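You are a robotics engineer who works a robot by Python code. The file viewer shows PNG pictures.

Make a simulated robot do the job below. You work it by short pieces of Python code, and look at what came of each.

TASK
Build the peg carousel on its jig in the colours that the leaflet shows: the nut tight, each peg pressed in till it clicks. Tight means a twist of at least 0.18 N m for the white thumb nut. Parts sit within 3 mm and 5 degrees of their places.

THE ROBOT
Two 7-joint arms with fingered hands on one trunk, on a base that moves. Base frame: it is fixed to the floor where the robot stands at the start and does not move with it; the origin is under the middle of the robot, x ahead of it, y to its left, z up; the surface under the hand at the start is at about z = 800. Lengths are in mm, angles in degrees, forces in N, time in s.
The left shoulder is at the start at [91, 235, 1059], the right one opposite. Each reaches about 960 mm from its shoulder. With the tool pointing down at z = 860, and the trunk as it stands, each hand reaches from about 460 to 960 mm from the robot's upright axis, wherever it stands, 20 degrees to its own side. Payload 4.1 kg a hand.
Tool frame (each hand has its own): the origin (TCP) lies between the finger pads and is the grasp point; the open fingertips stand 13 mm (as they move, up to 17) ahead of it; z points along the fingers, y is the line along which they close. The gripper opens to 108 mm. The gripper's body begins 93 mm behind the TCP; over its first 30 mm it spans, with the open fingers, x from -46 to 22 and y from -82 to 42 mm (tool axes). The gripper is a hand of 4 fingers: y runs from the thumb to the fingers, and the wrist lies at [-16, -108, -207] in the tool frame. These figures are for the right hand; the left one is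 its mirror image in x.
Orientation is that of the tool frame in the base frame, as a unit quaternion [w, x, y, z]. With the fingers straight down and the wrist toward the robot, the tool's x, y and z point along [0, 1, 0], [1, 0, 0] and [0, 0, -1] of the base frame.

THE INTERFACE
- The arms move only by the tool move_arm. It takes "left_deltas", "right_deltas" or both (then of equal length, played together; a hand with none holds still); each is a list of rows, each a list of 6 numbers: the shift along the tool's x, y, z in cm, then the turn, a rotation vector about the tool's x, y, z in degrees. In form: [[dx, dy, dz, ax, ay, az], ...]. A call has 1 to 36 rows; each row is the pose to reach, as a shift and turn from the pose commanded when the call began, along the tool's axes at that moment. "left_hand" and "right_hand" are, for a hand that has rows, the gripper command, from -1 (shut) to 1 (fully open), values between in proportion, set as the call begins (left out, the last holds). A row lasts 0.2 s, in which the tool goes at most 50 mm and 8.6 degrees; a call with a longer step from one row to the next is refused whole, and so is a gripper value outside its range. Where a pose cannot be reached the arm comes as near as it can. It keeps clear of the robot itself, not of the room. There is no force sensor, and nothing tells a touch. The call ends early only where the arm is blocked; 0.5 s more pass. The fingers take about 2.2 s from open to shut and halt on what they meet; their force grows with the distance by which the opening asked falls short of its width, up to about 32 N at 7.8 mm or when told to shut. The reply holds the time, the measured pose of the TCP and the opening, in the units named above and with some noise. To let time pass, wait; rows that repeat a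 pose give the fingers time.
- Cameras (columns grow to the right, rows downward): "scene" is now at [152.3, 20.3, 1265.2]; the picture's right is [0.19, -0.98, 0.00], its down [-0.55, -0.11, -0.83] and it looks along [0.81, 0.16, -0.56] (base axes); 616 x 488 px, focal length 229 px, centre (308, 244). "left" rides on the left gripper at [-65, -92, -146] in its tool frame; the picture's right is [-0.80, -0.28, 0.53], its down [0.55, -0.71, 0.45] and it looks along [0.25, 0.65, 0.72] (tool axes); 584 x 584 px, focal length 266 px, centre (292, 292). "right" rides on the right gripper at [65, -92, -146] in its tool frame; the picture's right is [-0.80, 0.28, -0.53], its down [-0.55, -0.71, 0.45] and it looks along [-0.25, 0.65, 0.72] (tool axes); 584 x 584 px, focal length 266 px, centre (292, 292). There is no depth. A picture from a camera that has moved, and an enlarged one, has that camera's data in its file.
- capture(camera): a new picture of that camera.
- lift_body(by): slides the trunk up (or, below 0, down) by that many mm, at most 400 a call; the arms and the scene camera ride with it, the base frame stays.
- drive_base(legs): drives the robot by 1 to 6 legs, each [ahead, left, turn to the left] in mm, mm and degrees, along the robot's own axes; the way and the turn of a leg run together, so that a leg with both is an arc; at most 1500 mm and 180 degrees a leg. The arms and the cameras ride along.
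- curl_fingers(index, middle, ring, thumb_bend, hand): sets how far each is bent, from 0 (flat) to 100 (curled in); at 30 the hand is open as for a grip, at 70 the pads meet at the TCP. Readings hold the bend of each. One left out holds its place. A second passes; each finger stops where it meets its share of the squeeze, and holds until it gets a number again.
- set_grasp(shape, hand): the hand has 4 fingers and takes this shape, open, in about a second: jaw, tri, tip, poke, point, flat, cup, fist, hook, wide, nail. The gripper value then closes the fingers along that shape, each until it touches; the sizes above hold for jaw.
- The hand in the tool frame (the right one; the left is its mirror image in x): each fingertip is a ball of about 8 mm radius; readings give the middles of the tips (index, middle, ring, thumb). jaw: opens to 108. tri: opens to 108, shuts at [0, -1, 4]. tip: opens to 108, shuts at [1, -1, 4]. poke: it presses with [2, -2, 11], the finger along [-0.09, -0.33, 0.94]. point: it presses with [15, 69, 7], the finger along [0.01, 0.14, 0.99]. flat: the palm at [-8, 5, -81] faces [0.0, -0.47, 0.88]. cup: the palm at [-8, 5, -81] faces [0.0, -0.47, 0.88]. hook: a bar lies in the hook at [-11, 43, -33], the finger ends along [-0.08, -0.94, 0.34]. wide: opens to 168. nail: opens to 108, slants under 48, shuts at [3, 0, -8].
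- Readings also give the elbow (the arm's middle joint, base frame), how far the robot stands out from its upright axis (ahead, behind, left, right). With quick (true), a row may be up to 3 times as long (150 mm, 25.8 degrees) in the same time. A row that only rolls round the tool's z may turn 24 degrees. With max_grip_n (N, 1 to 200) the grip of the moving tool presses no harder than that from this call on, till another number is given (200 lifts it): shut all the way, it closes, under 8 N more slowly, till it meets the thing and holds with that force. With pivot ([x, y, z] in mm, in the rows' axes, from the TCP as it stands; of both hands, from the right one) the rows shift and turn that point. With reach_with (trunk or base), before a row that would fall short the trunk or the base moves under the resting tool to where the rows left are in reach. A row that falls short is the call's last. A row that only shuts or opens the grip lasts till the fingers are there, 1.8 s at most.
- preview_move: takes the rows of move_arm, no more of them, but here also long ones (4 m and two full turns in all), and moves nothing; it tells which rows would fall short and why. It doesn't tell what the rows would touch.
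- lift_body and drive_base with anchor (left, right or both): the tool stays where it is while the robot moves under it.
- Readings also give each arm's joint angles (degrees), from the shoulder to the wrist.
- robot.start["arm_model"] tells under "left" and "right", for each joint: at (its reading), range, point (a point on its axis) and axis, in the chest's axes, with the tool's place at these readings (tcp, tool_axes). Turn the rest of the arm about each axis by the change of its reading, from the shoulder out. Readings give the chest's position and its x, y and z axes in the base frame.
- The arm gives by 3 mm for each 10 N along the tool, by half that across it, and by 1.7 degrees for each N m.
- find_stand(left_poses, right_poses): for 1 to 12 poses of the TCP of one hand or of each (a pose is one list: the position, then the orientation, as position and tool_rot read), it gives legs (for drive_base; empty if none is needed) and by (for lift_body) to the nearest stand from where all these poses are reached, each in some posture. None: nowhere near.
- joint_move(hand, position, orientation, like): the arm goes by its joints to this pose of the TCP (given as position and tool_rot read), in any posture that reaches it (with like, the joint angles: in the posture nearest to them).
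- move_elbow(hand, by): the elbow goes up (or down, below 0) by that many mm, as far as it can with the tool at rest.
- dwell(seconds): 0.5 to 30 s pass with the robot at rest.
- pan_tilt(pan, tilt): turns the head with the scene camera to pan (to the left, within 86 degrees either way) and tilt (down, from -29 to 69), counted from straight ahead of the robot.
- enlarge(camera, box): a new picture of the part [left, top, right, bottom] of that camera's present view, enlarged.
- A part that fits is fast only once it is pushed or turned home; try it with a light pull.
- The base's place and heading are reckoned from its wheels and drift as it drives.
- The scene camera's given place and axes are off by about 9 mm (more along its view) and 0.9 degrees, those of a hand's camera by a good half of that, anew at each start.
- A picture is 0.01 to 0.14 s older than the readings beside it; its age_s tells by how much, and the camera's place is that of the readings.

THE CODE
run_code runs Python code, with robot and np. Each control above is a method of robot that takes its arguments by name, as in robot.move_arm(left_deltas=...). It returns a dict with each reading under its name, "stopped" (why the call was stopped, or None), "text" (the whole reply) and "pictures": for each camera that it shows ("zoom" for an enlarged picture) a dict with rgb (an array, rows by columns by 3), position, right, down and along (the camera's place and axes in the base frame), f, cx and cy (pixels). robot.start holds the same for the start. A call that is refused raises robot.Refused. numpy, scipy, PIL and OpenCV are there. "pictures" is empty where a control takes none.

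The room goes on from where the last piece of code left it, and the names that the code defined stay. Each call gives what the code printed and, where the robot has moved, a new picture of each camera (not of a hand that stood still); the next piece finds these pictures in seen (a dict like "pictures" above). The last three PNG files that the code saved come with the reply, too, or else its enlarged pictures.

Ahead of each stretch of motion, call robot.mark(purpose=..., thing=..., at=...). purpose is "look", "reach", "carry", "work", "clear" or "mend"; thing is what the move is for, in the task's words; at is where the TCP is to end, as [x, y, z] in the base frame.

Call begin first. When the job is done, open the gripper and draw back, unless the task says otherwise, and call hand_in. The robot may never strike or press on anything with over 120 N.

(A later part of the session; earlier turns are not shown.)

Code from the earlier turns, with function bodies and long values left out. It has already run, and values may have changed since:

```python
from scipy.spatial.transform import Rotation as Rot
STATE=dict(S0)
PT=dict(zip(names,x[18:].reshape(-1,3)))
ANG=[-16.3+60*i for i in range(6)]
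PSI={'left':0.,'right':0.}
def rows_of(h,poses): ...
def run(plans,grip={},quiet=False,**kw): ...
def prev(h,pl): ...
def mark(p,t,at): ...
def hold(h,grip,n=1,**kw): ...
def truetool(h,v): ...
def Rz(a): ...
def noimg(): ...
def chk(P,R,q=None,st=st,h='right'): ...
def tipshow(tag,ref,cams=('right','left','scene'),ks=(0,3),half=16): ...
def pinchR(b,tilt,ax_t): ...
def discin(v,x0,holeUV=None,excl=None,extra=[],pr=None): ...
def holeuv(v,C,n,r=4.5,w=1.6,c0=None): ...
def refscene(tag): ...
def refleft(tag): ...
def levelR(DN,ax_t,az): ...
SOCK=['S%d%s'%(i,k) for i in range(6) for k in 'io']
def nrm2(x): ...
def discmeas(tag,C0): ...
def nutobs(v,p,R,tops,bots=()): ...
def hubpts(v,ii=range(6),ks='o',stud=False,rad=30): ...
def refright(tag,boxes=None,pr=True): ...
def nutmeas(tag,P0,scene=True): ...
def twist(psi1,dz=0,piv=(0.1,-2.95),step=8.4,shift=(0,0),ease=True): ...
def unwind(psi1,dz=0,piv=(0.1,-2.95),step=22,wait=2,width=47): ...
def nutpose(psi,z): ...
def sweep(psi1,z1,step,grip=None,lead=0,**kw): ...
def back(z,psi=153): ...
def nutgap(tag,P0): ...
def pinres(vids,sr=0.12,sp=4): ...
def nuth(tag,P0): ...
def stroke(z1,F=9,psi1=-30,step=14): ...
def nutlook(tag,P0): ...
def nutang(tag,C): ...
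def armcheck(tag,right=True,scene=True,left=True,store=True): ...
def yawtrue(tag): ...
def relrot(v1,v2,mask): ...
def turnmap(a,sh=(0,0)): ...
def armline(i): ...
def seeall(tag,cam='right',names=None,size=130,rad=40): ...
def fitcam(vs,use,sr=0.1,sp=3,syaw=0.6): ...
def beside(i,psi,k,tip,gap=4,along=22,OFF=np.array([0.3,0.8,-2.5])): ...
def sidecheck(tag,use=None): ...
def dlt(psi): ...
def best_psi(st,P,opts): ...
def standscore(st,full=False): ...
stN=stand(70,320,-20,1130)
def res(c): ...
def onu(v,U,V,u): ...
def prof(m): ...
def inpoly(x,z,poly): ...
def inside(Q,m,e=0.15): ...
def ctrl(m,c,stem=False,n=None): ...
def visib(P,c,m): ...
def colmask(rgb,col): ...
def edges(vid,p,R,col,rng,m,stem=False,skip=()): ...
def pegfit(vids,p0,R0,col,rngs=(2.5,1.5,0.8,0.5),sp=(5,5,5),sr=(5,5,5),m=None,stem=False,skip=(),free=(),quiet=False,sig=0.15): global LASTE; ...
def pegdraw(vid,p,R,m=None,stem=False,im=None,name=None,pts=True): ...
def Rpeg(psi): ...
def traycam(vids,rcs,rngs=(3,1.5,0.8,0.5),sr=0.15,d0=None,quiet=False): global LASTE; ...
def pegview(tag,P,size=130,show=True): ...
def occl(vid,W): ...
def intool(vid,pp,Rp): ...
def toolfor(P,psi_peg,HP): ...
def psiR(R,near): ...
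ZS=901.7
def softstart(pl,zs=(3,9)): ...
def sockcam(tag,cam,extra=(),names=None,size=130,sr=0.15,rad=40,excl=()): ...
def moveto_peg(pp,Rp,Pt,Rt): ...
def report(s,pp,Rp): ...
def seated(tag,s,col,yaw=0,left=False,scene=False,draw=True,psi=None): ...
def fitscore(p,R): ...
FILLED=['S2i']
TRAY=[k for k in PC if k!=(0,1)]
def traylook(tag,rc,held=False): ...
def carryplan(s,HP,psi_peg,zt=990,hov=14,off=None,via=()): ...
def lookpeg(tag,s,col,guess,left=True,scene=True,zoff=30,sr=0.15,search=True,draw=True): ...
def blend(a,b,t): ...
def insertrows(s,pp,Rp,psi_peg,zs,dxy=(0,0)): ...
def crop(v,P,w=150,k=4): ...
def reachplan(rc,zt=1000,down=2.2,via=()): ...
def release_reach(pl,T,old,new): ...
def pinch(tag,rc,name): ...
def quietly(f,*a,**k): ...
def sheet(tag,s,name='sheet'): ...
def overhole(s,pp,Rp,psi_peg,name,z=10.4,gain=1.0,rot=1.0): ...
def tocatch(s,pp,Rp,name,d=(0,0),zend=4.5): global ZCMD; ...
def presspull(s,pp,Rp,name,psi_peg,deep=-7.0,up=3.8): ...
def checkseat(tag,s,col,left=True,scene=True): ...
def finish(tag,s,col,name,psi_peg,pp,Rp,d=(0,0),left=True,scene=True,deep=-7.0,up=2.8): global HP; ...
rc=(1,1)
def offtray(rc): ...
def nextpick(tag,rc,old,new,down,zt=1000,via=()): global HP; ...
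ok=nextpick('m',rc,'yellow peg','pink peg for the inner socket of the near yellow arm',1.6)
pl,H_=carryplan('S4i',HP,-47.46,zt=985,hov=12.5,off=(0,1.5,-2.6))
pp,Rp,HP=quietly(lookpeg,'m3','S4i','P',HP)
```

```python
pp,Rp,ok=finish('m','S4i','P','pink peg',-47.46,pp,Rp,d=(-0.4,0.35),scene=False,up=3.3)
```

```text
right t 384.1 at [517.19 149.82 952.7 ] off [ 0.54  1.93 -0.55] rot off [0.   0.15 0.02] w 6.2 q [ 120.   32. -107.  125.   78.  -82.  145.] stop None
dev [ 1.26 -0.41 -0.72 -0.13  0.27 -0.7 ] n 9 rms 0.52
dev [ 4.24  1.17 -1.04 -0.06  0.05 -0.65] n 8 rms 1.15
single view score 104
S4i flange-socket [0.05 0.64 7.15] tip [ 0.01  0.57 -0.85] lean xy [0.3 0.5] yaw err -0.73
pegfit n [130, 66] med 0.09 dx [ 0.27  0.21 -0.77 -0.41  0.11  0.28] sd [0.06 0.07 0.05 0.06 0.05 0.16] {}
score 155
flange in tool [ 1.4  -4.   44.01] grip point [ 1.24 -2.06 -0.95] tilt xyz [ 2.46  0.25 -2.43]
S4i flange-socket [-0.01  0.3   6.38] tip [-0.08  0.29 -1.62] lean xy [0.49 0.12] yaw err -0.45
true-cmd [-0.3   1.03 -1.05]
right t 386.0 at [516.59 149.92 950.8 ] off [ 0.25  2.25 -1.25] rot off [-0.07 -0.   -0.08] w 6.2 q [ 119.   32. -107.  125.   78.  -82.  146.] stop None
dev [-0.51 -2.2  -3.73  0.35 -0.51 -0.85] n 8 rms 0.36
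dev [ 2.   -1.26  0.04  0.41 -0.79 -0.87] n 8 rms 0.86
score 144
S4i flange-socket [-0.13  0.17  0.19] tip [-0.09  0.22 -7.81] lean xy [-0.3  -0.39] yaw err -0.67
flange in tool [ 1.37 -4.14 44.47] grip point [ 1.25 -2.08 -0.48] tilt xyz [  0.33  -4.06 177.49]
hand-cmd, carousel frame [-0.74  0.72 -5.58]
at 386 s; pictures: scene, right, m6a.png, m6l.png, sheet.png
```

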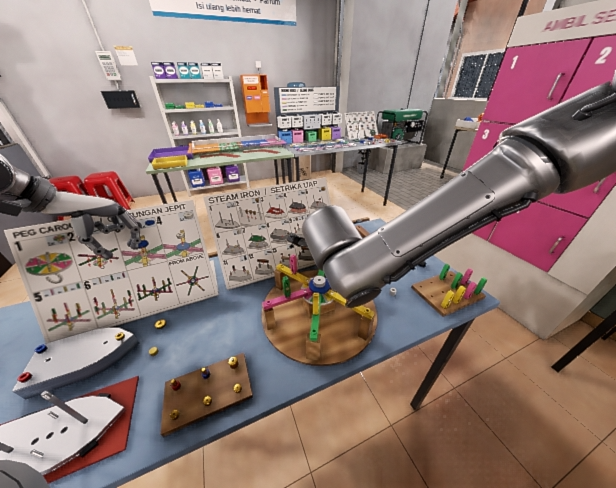

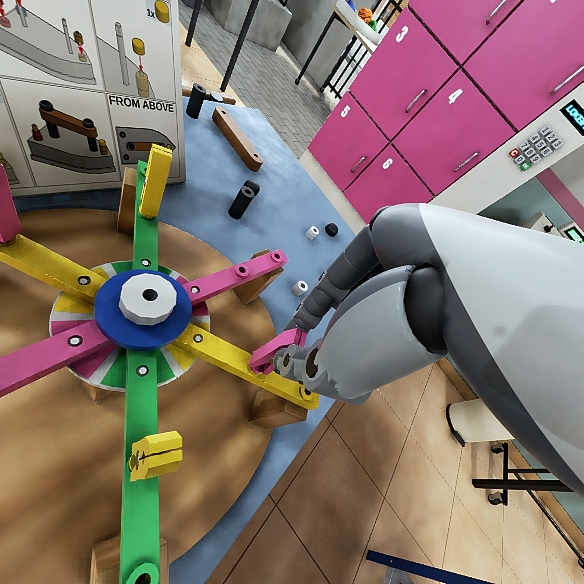

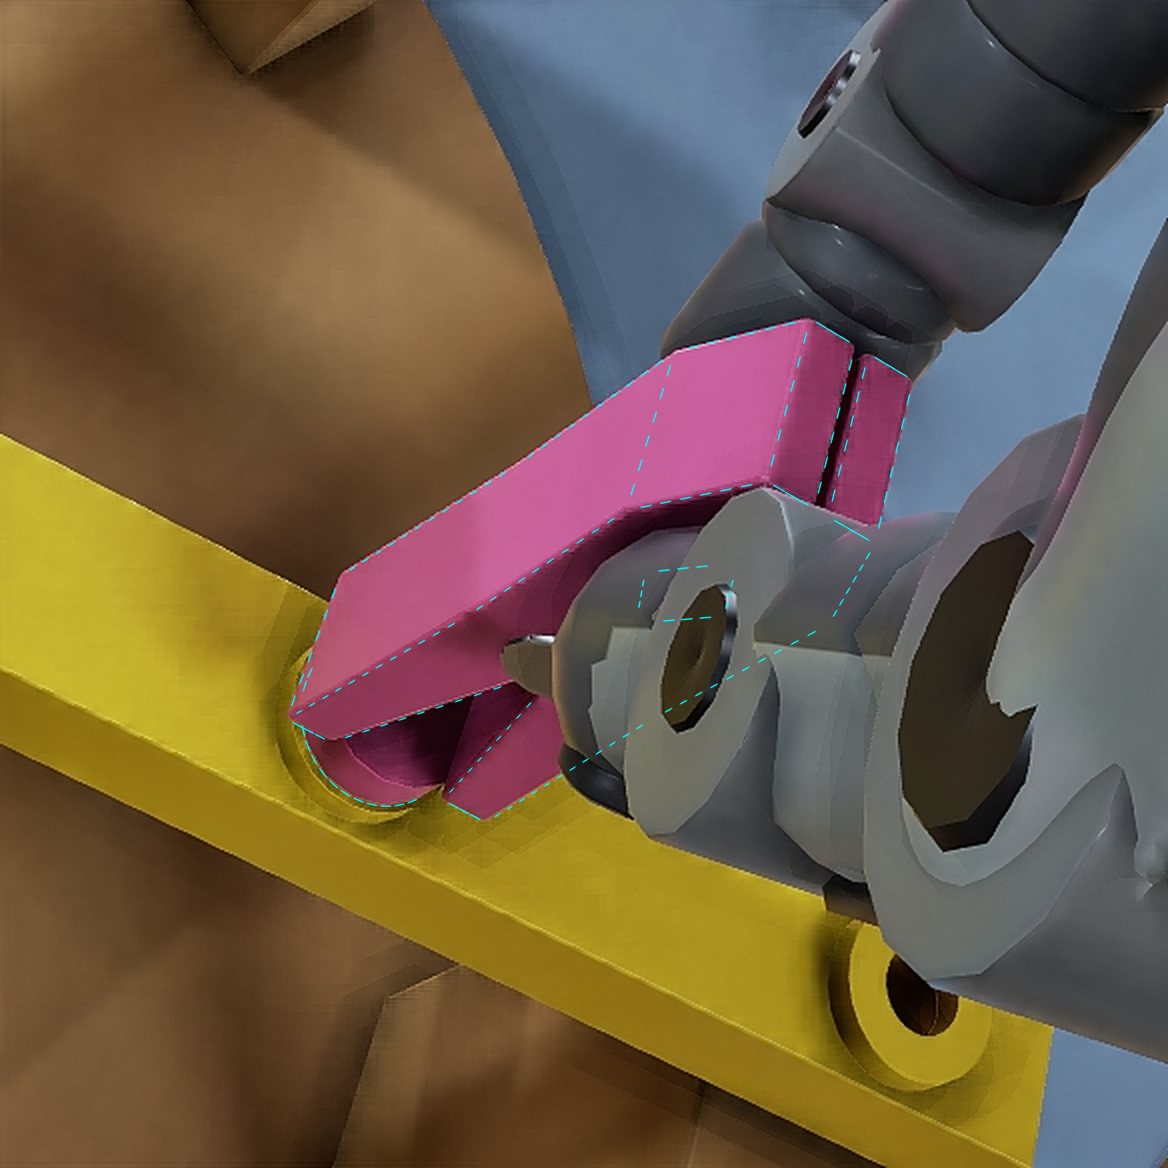

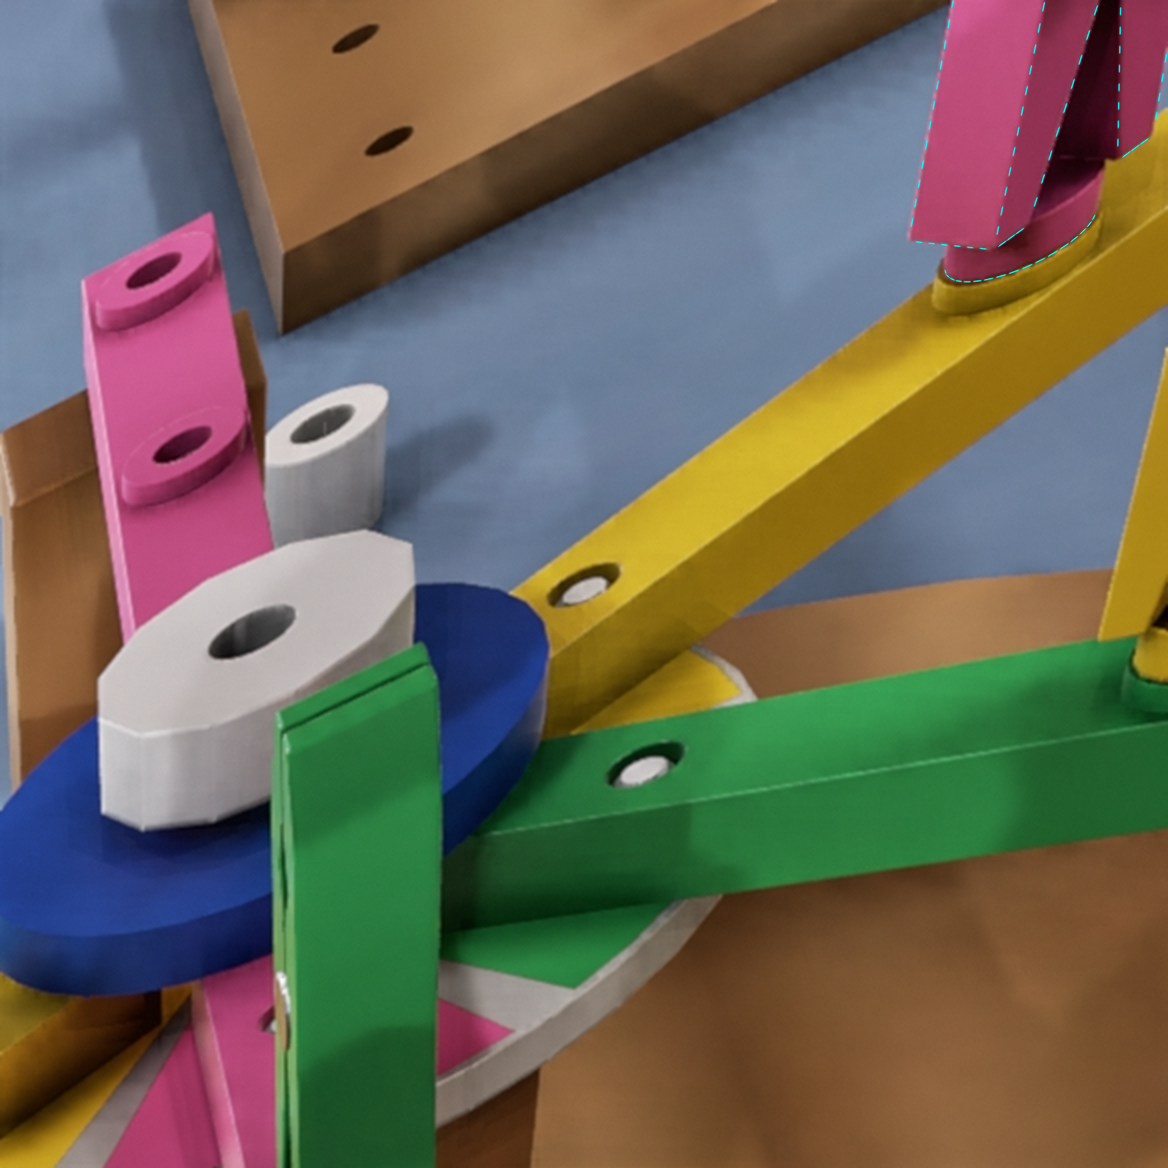

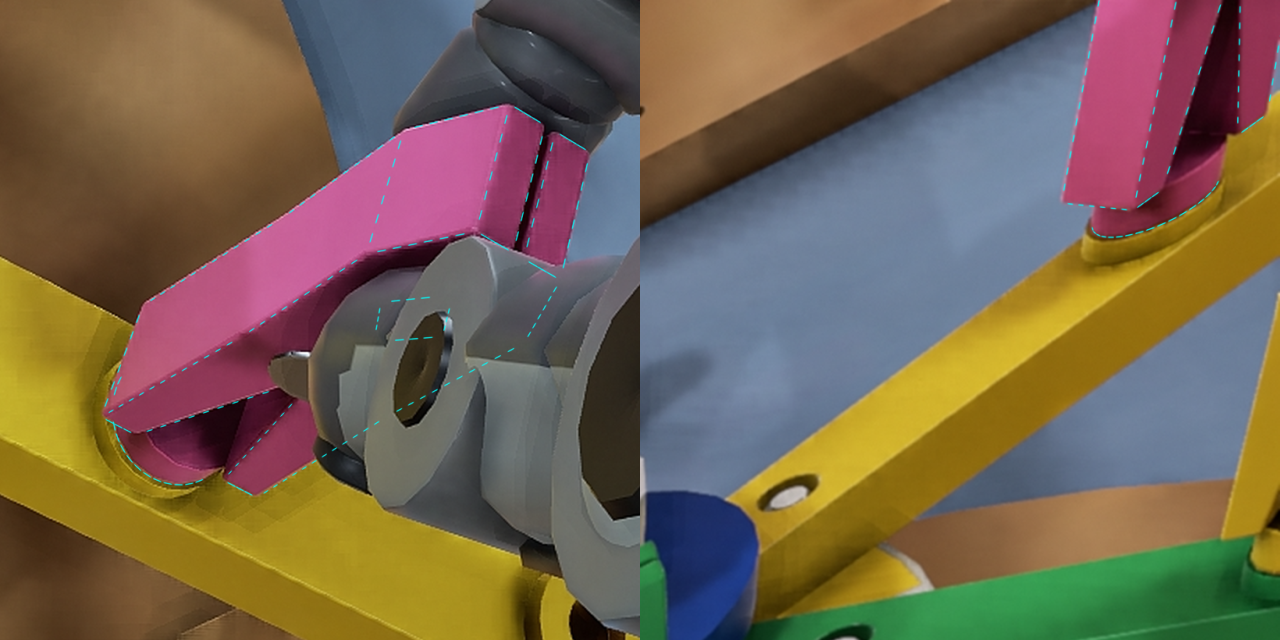

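```python
FILLED.append('S4i'); rc=(0,2)
ok=nextpick('n',rc,'pink peg','green peg for the inner socket of the right pink arm',3.1)
vs,o=quietly(sockcam,'n2S','scene',size=103,names=SOCK+['p%do'%i for i in range(6)],excl=FILLED,sr=0.2); noimg()
```

```text
23 every row is in reach
right t 391.0 at [ 629.09 -206.43  864.7 ] off [-0.51  0.45 -2.  ] rot off [-0.11  0.23 -0.27] w 21.6 q [  93.   60. -108.   84.  105.  -26.    4.] stop None
[[0.0, 18.1, 3.9], [-9.4, -4.3, -51.2], [-27.0, -7.9, -60.0], [-0.8, -18.9, 3.7]]
traycam dev [-1.14  0.04 -0.11 -0.07  0.07 -0.14] n [130, 112, 161, 78, 87, 78, 60] med 0.11
true-cmd [-1.92  0.07 -2.18]
score 115 peg moved [ 0.15 -0.08 -0.19]
flange in tool [ 0.03 -1.24 44.51] grip point [-0.13 -1.37 -0.49] tilt xyz [-0.17  0.21 -0.3 ]
right t 392.1 at [ 629.19 -206.53  864.9 ] off [-0.41  0.35 -1.8 ] rot off [-0.11  0.23 -0.27] w 7.7 q [  93.   60. -108.   84.  105.  -26.    4.] stop None
[[2.1, 8.7, 3.7], [-9.6, -3.7, -53.1], [-26.9, -8.3, -61.8], [-0.4, -14.3, 3.2]] [69.0, 94.0, 96.0, 66.0]
traycam dev [-1.31  0.2  -0.05 -0.11 -0.03 -0.16] n [100, 160, 74, 86, 74, 56] med 0.12
true-cmd [-1.77 -0.01 -1.73]
score 92 peg moved [-0.41  0.28 -0.02]
flange in tool [ 0.68 -1.89 44.8 ] grip point [ 0.38 -2.98 -0.18] tilt xyz [-1.39  0.32 -3.9 ]
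[ 0.89 -3.   44.87]
dev [-0.29  7.31 -0.44  0.07 -0.03 -0.99] n 10 rms 0.34
at 392 s; pictures: scene, right, n1a.png, n2a.png, none.png
```

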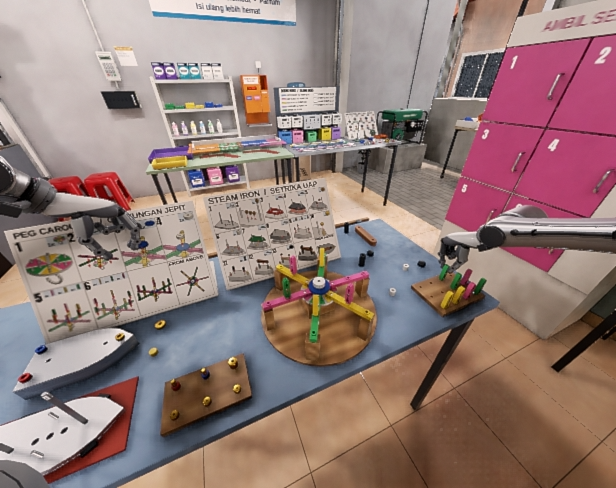

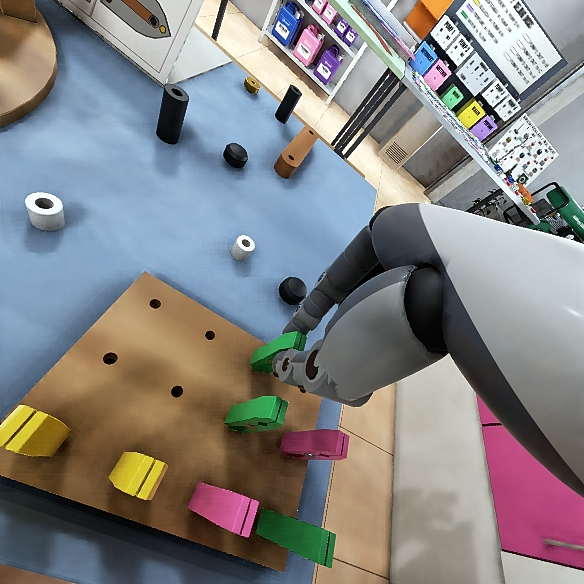

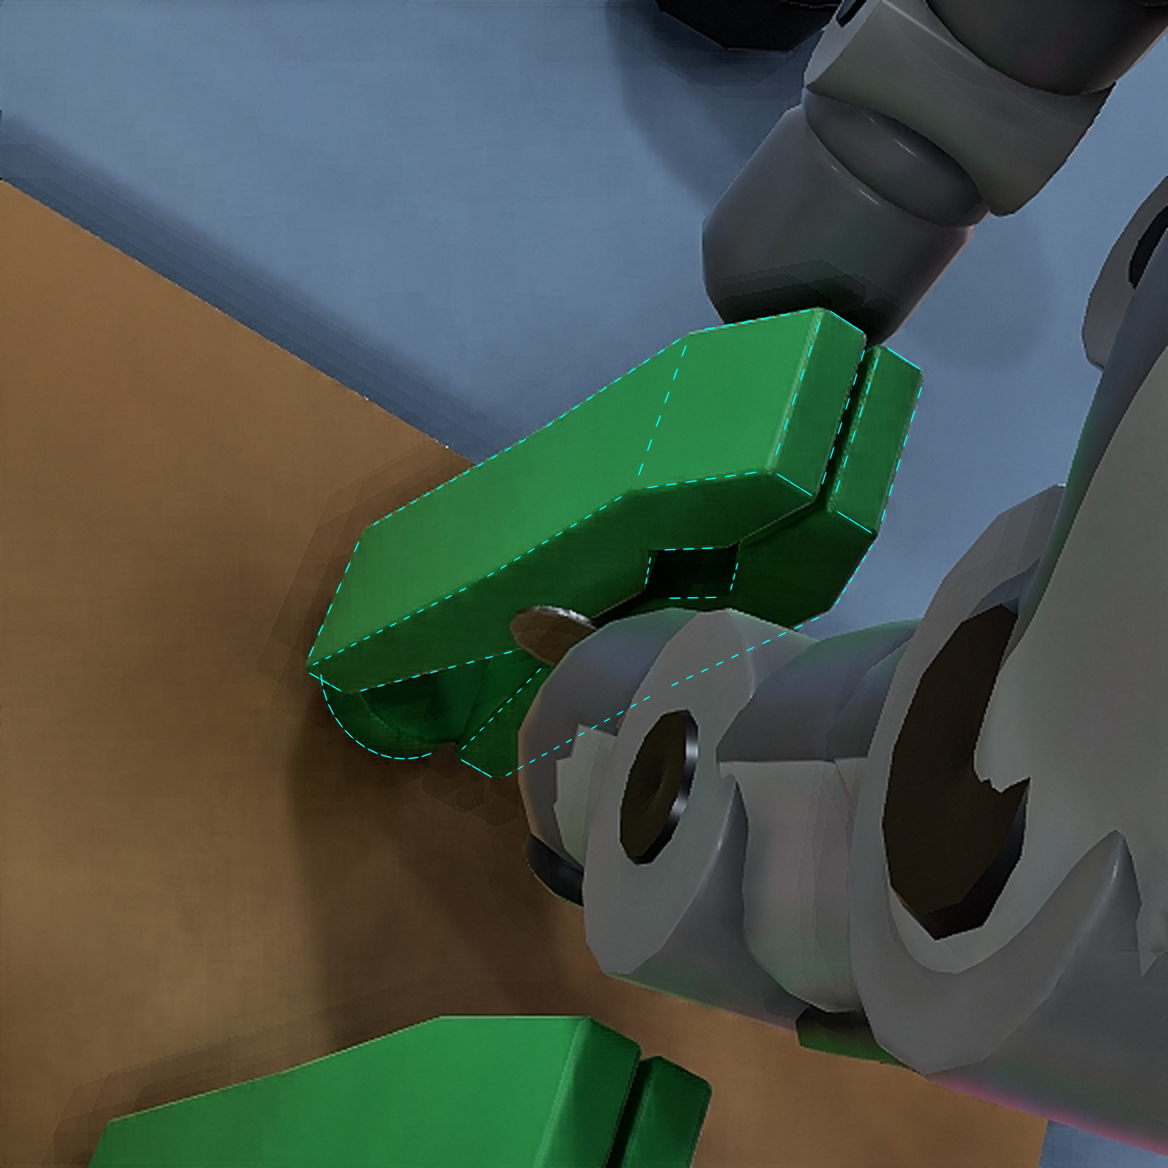

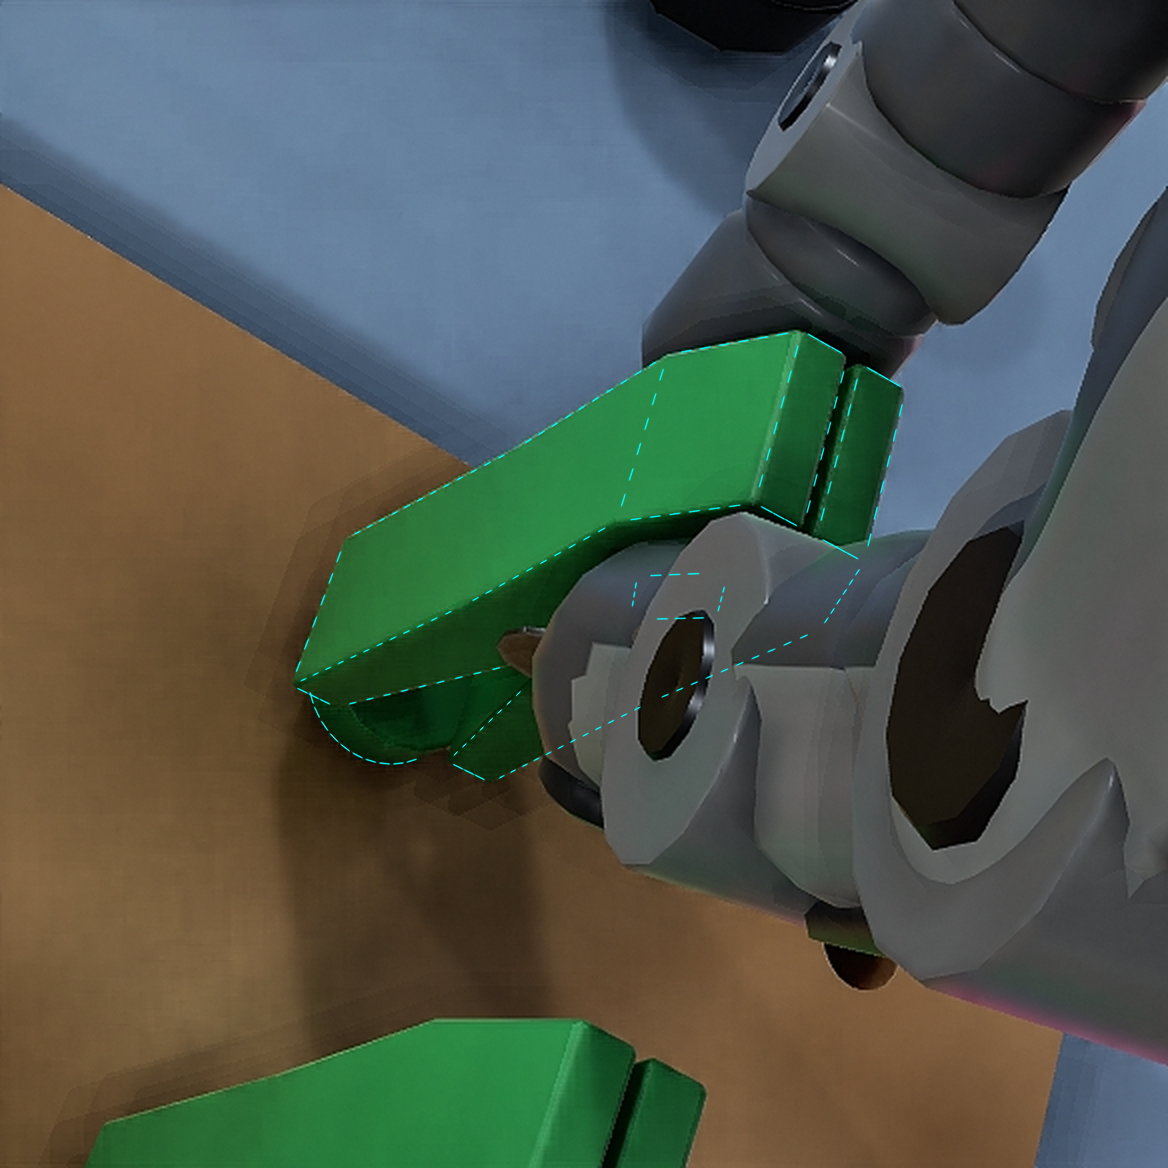

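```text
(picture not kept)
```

```python
turnmap(1.0)
def guessHP(hp,z):
    e=np.degrees(Rot.from_matrix(hp[1]@np.diag([-1,1,-1])).as_rotvec()); g=hp[0]+hp[1][:,2]*45
    Q=Rot.from_rotvec(np.radians([0.5*e[0]+1.7,0.2,e[2]-0.8])).as_matrix()@np.diag([-1,1,-1.])
    return np.array([g[0],0.6*g[1]-0.3,z-45.4])-Q[:,2]*45,Q
def pinch(tag,rc,name):
    hold('right',-1,1,max_grip_n=20)
    pp,Rp,hp=traylook(tag,rc,held=True); TRAY.remove(rc)
    p,R=truetool('right',tag+'a'); return guessHP(hp,p[2]-820.2)
Q=Rot.from_rotvec(np.radians([-1.39,0.32,-3.9])).as_matrix()@np.diag([-1,1,-1.])
HP=guessHP((np.array([0.68,-1.89,44.8]),Q),44.8); print(HP[0])
pl,H_=carryplan('S5i',HP,ANG[5]-270,zt=982,hov=12.5,off=(-0.5,1.3,-2.6)); prev('right',pl)
mark('carry','green peg to the inner socket of a pink arm',H_)
run({'right':pl})
print(STATE['right_fingertips'])
pp,Rp,HP=quietly(lookpeg,'n3','S5i','G',HP); sheet('n3','S5i')
```

```text
[ 0.52 -2.88 44.39]
16 rows; every row is in reach
right fingertips at the last pose, as now bent (base frame): [[609.0, 129.0, 956.0], [597.0, 116.0, 1012.0], [595.0, 97.0, 1021.0], [586.0, 123.0, 956.0]]
right t 395.8 at [603.23 122.43 958.6 ] off [-1.32  0.26 -2.62] rot off [ 0.08  0.05 -0.21] w 5.9 q [ 112.   46. -111.  115.   59.  -40.   84.] stop None
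[[1.1, 8.7, 4.2], [-8.3, -3.0, -63.9], [-27.2, -4.1, -70.8], [0.2, -12.6, 2.9]]
dev [ 0.81  1.25 -0.68  0.06  0.06  0.1 ] n 8 rms 0.74
dev [-0.55 -0.52  1.03  0.02 -0.03 -0.02] n 5 rms 0.34
dev [-0.88  0.85 -1.75 -0.12 -0.12 -0.09] n 6 rms 0.51
single view score 101
S5i flange-socket [-0.16  0.32 11.51] tip [-0.17  0.31  3.51] lean xy [0.08 0.07] yaw err -2.98
pegfit n [118, 133, 110] med 0.05 dx [-0.28 -0.42  1.03  0.34 -0.19 -0.22] sd [0.04 0.02 0.03 0.05 0.06 0.17] {}
score 287
flange in tool [ 0.47 -3.33 43.5 ] grip point [ 0.65 -2.81 -1.5 ] tilt xyz [ 0.66 -0.22 -1.61]
S5i flange-socket [-0.62  0.52 12.54] tip [-0.58  0.49  4.54] lean xy [-0.29  0.2 ] yaw err -3.20
true-cmd [-0.58  1.84 -3.45]
at 396 s; pictures: scene, right, n3s.png, n3a.png, sheet.png
```

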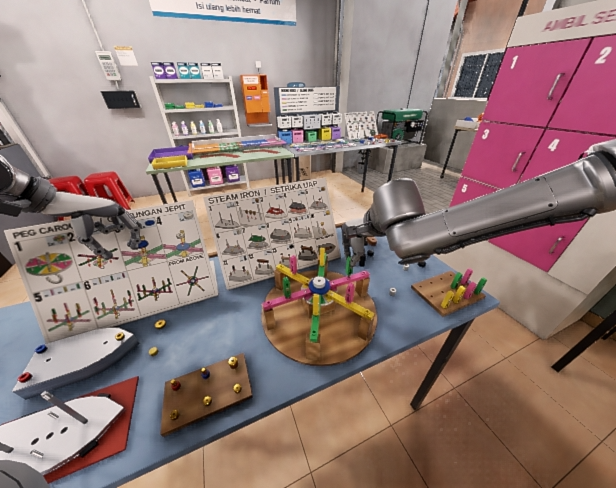

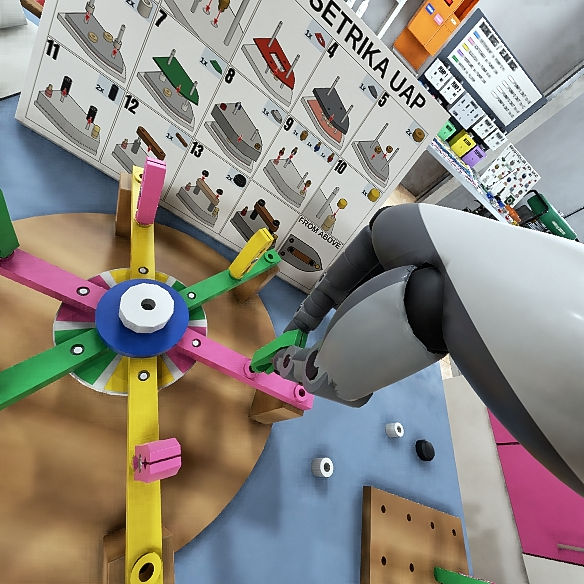

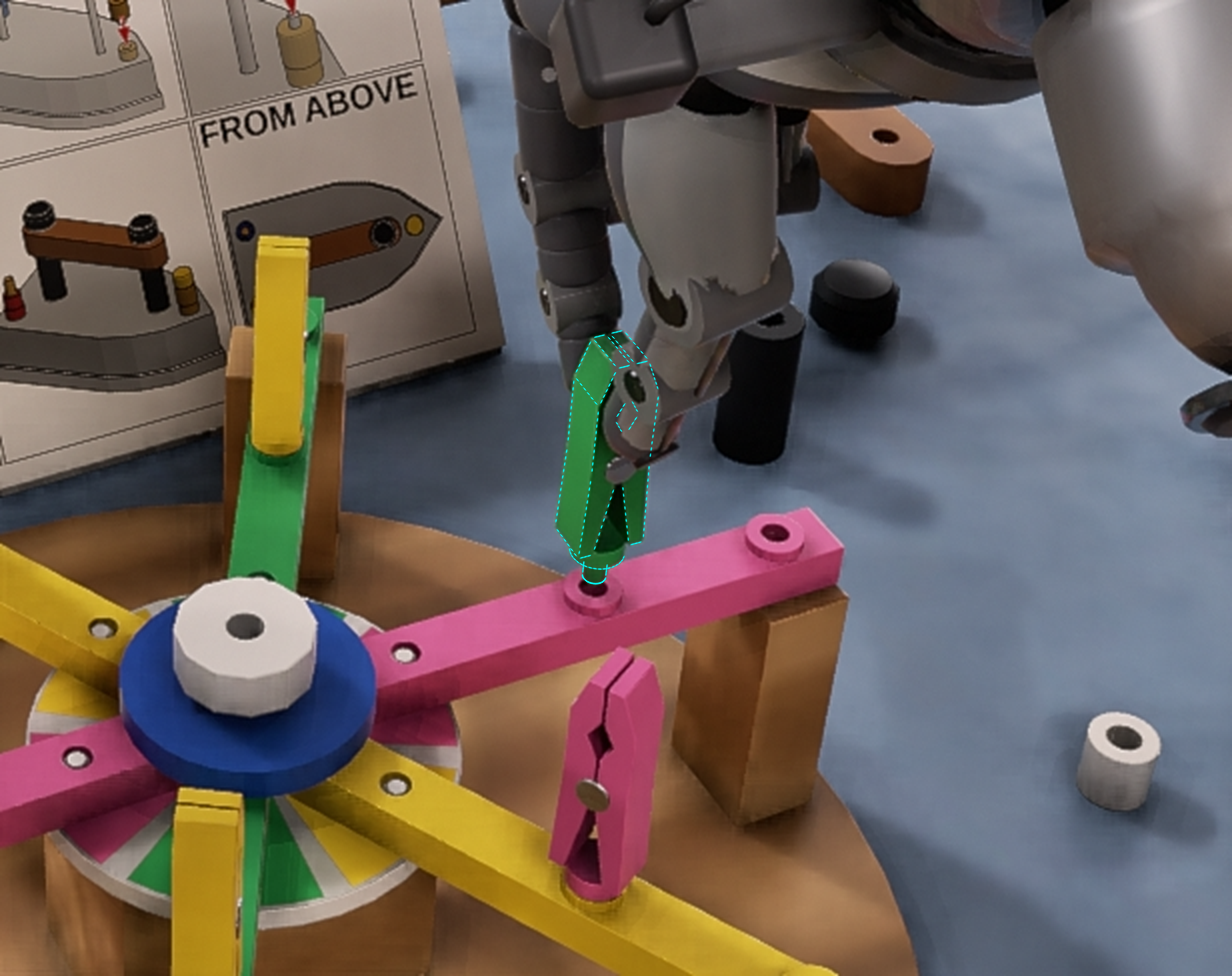

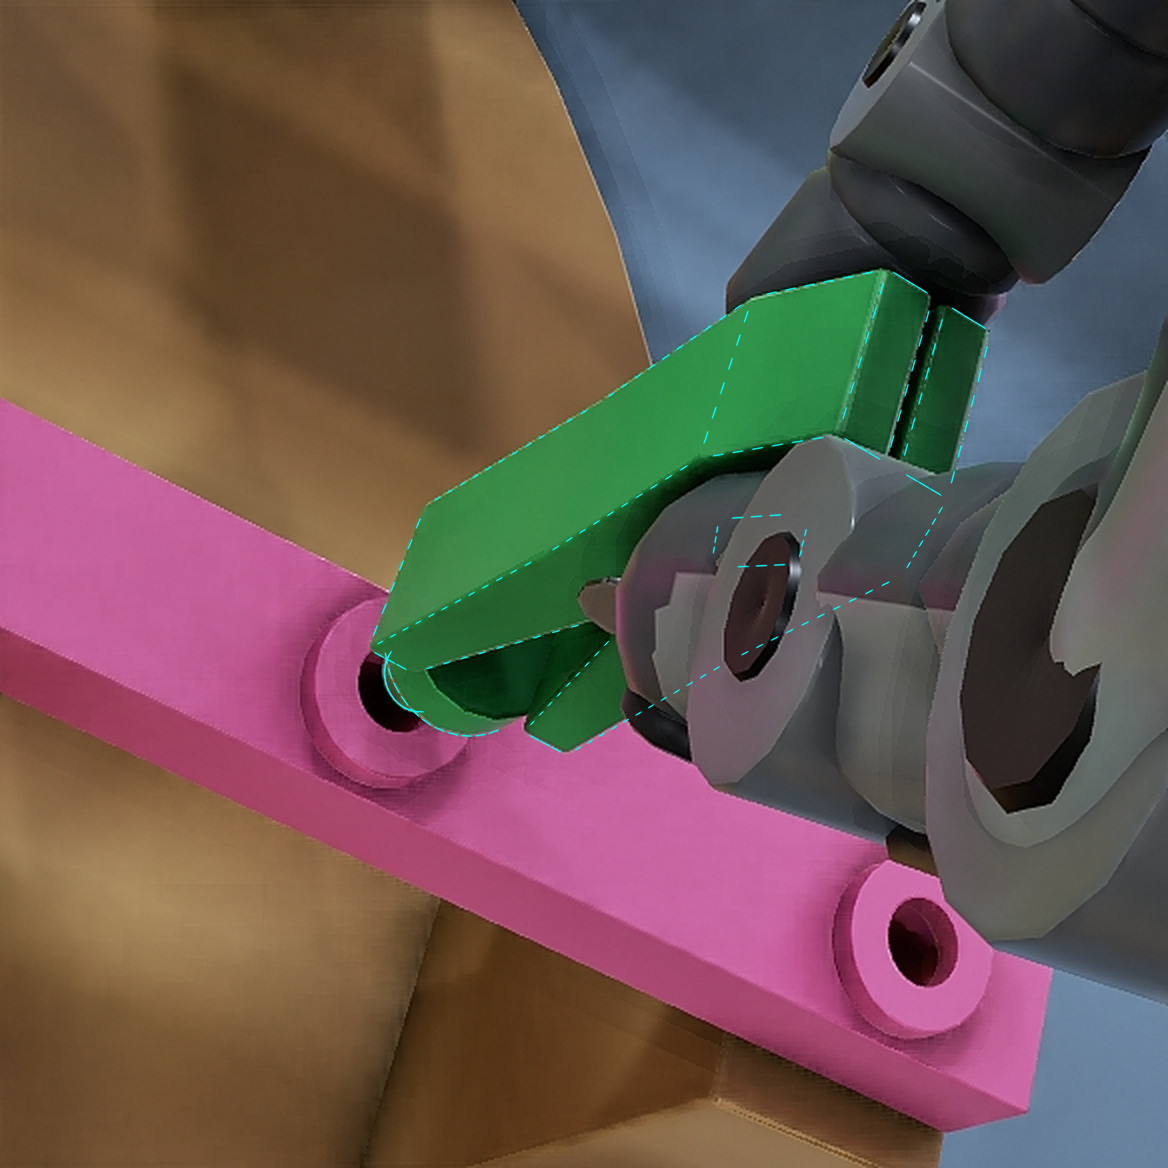

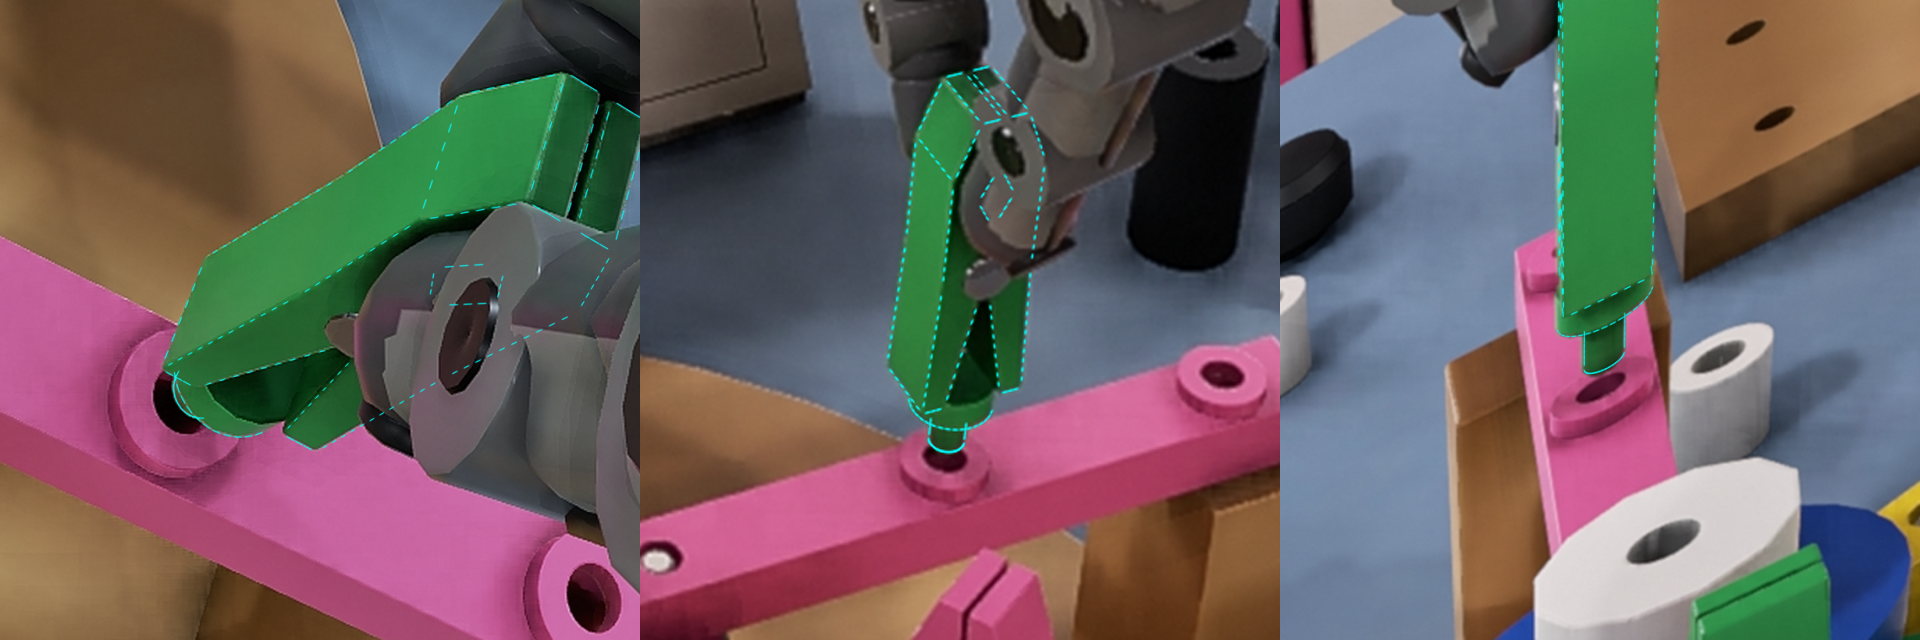

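```python
def tocatch(s,pp,Rp,name,d=(0,0),zend=4.5):
    z0=pp[2]-ZS; i=int(s[1]); a=np.degrees(np.arctan2(Rp[1,0],Rp[0,0])); ya=(a-ANG[i]+90)%180-90
    Rt=Rz(a-ya)
    if np.degrees(np.linalg.norm(Rp[:2,2]))<1.0: Rt=Rz(-ya)@Rp if abs(ya)>1 else Rp
    A=moveto_peg(pp,Rp,PT[s]+[*d,0]+Rt[:,2]*8+[0,0,z0-8],Rt)
    zs=[z for z in (11.3,10.4,9.0,7.0) if z<z0-0.3]+[zend]
    if Rt is Rp and len(zs)==5: zs=zs[1:]
    rows=[(A[0]+[0,0,z-z0],A[1]) for z in zs]
    mark('work',name,rows[-1][0]); run({'right':(rows,psiR(A[1],PSI['right']))}); global ZCMD; ZCMD=zend
pp,Rp,ok=finish('n','S5i','G','green peg',ANG[5]-270,pp,Rp,d=(-0.2,0.3),up=2.8)
```

```text
right t 397.3 at [603.03 123.03 954.3 ] off [-2.    0.88  1.13] rot off [ 0.03  0.22 -0.24] w 5.9 q [ 111.   46. -111.  114.   59.  -38.   80.] stop None
dev [ 1.46 -0.02 -1.83 -0.04 -0.03  0.11] n 8 rms 0.85
dev [-0.83  0.28  0.87 -0.08 -0.05 -0.01] n 5 rms 0.35
dev [-0.83  1.53 -2.89 -0.25 -0.15 -0.1 ] n 6 rms 0.59
single view score 100
S5i flange-socket [ 0.08 -0.05  6.84] tip [ 0.04  0.03 -1.15] lean xy [ 0.24 -0.57] yaw err -0.11
pegfit n [124, 127, 104] med 0.06 dx [-0.19 -0.29  0.64  0.2  -0.11 -0.3 ] sd [0.04 0.02 0.03 0.05 0.07 0.13] {}
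score 285
flange in tool [ 1.2  -3.44 43.35] grip point [ 0.7  -2.86 -1.65] tilt xyz [ 0.73  0.64 -1.22]
S5i flange-socket [-0.25  0.06  7.49] tip [-0.25  0.13 -0.51] lean xy [ 0.02 -0.51] yaw err -0.41
true-cmd [-0.38  0.95 -0.62]
right t 399.2 at [604.53 123.72 947.3 ] off [-0.61  1.28 -4.17] rot off [ 0.03  0.22 -0.24] w 6.2 q [ 110.   46. -111.  114.   58.  -38.   81.] stop None
dev [ 1.78 -2.11 -0.46  0.66  0.41 -0.04] n 7 rms 0.6
dev [ 1.81 -2.74  2.6   0.49  0.2  -0.21] n 9 rms 0.33
dev [ 2.13 -1.71  1.25  0.37  0.05 -0.3 ] n 6 rms 0.55
score 260
S5i flange-socket [-0.3   0.15  0.46] tip [-0.4   0.22 -7.54] lean xy [ 0.71 -0.46] yaw err -0.43
flange in tool [ 0.7  -3.87 43.43] grip point [ 0.74 -2.97 -1.57] tilt xyz [ 1.14 -0.04 -1.35]
hand-cmd, carousel frame [ 0.11  0.78 -5.89]
at 399 s; pictures: scene, right, n6s.png, n6l.png, sheet.png
```

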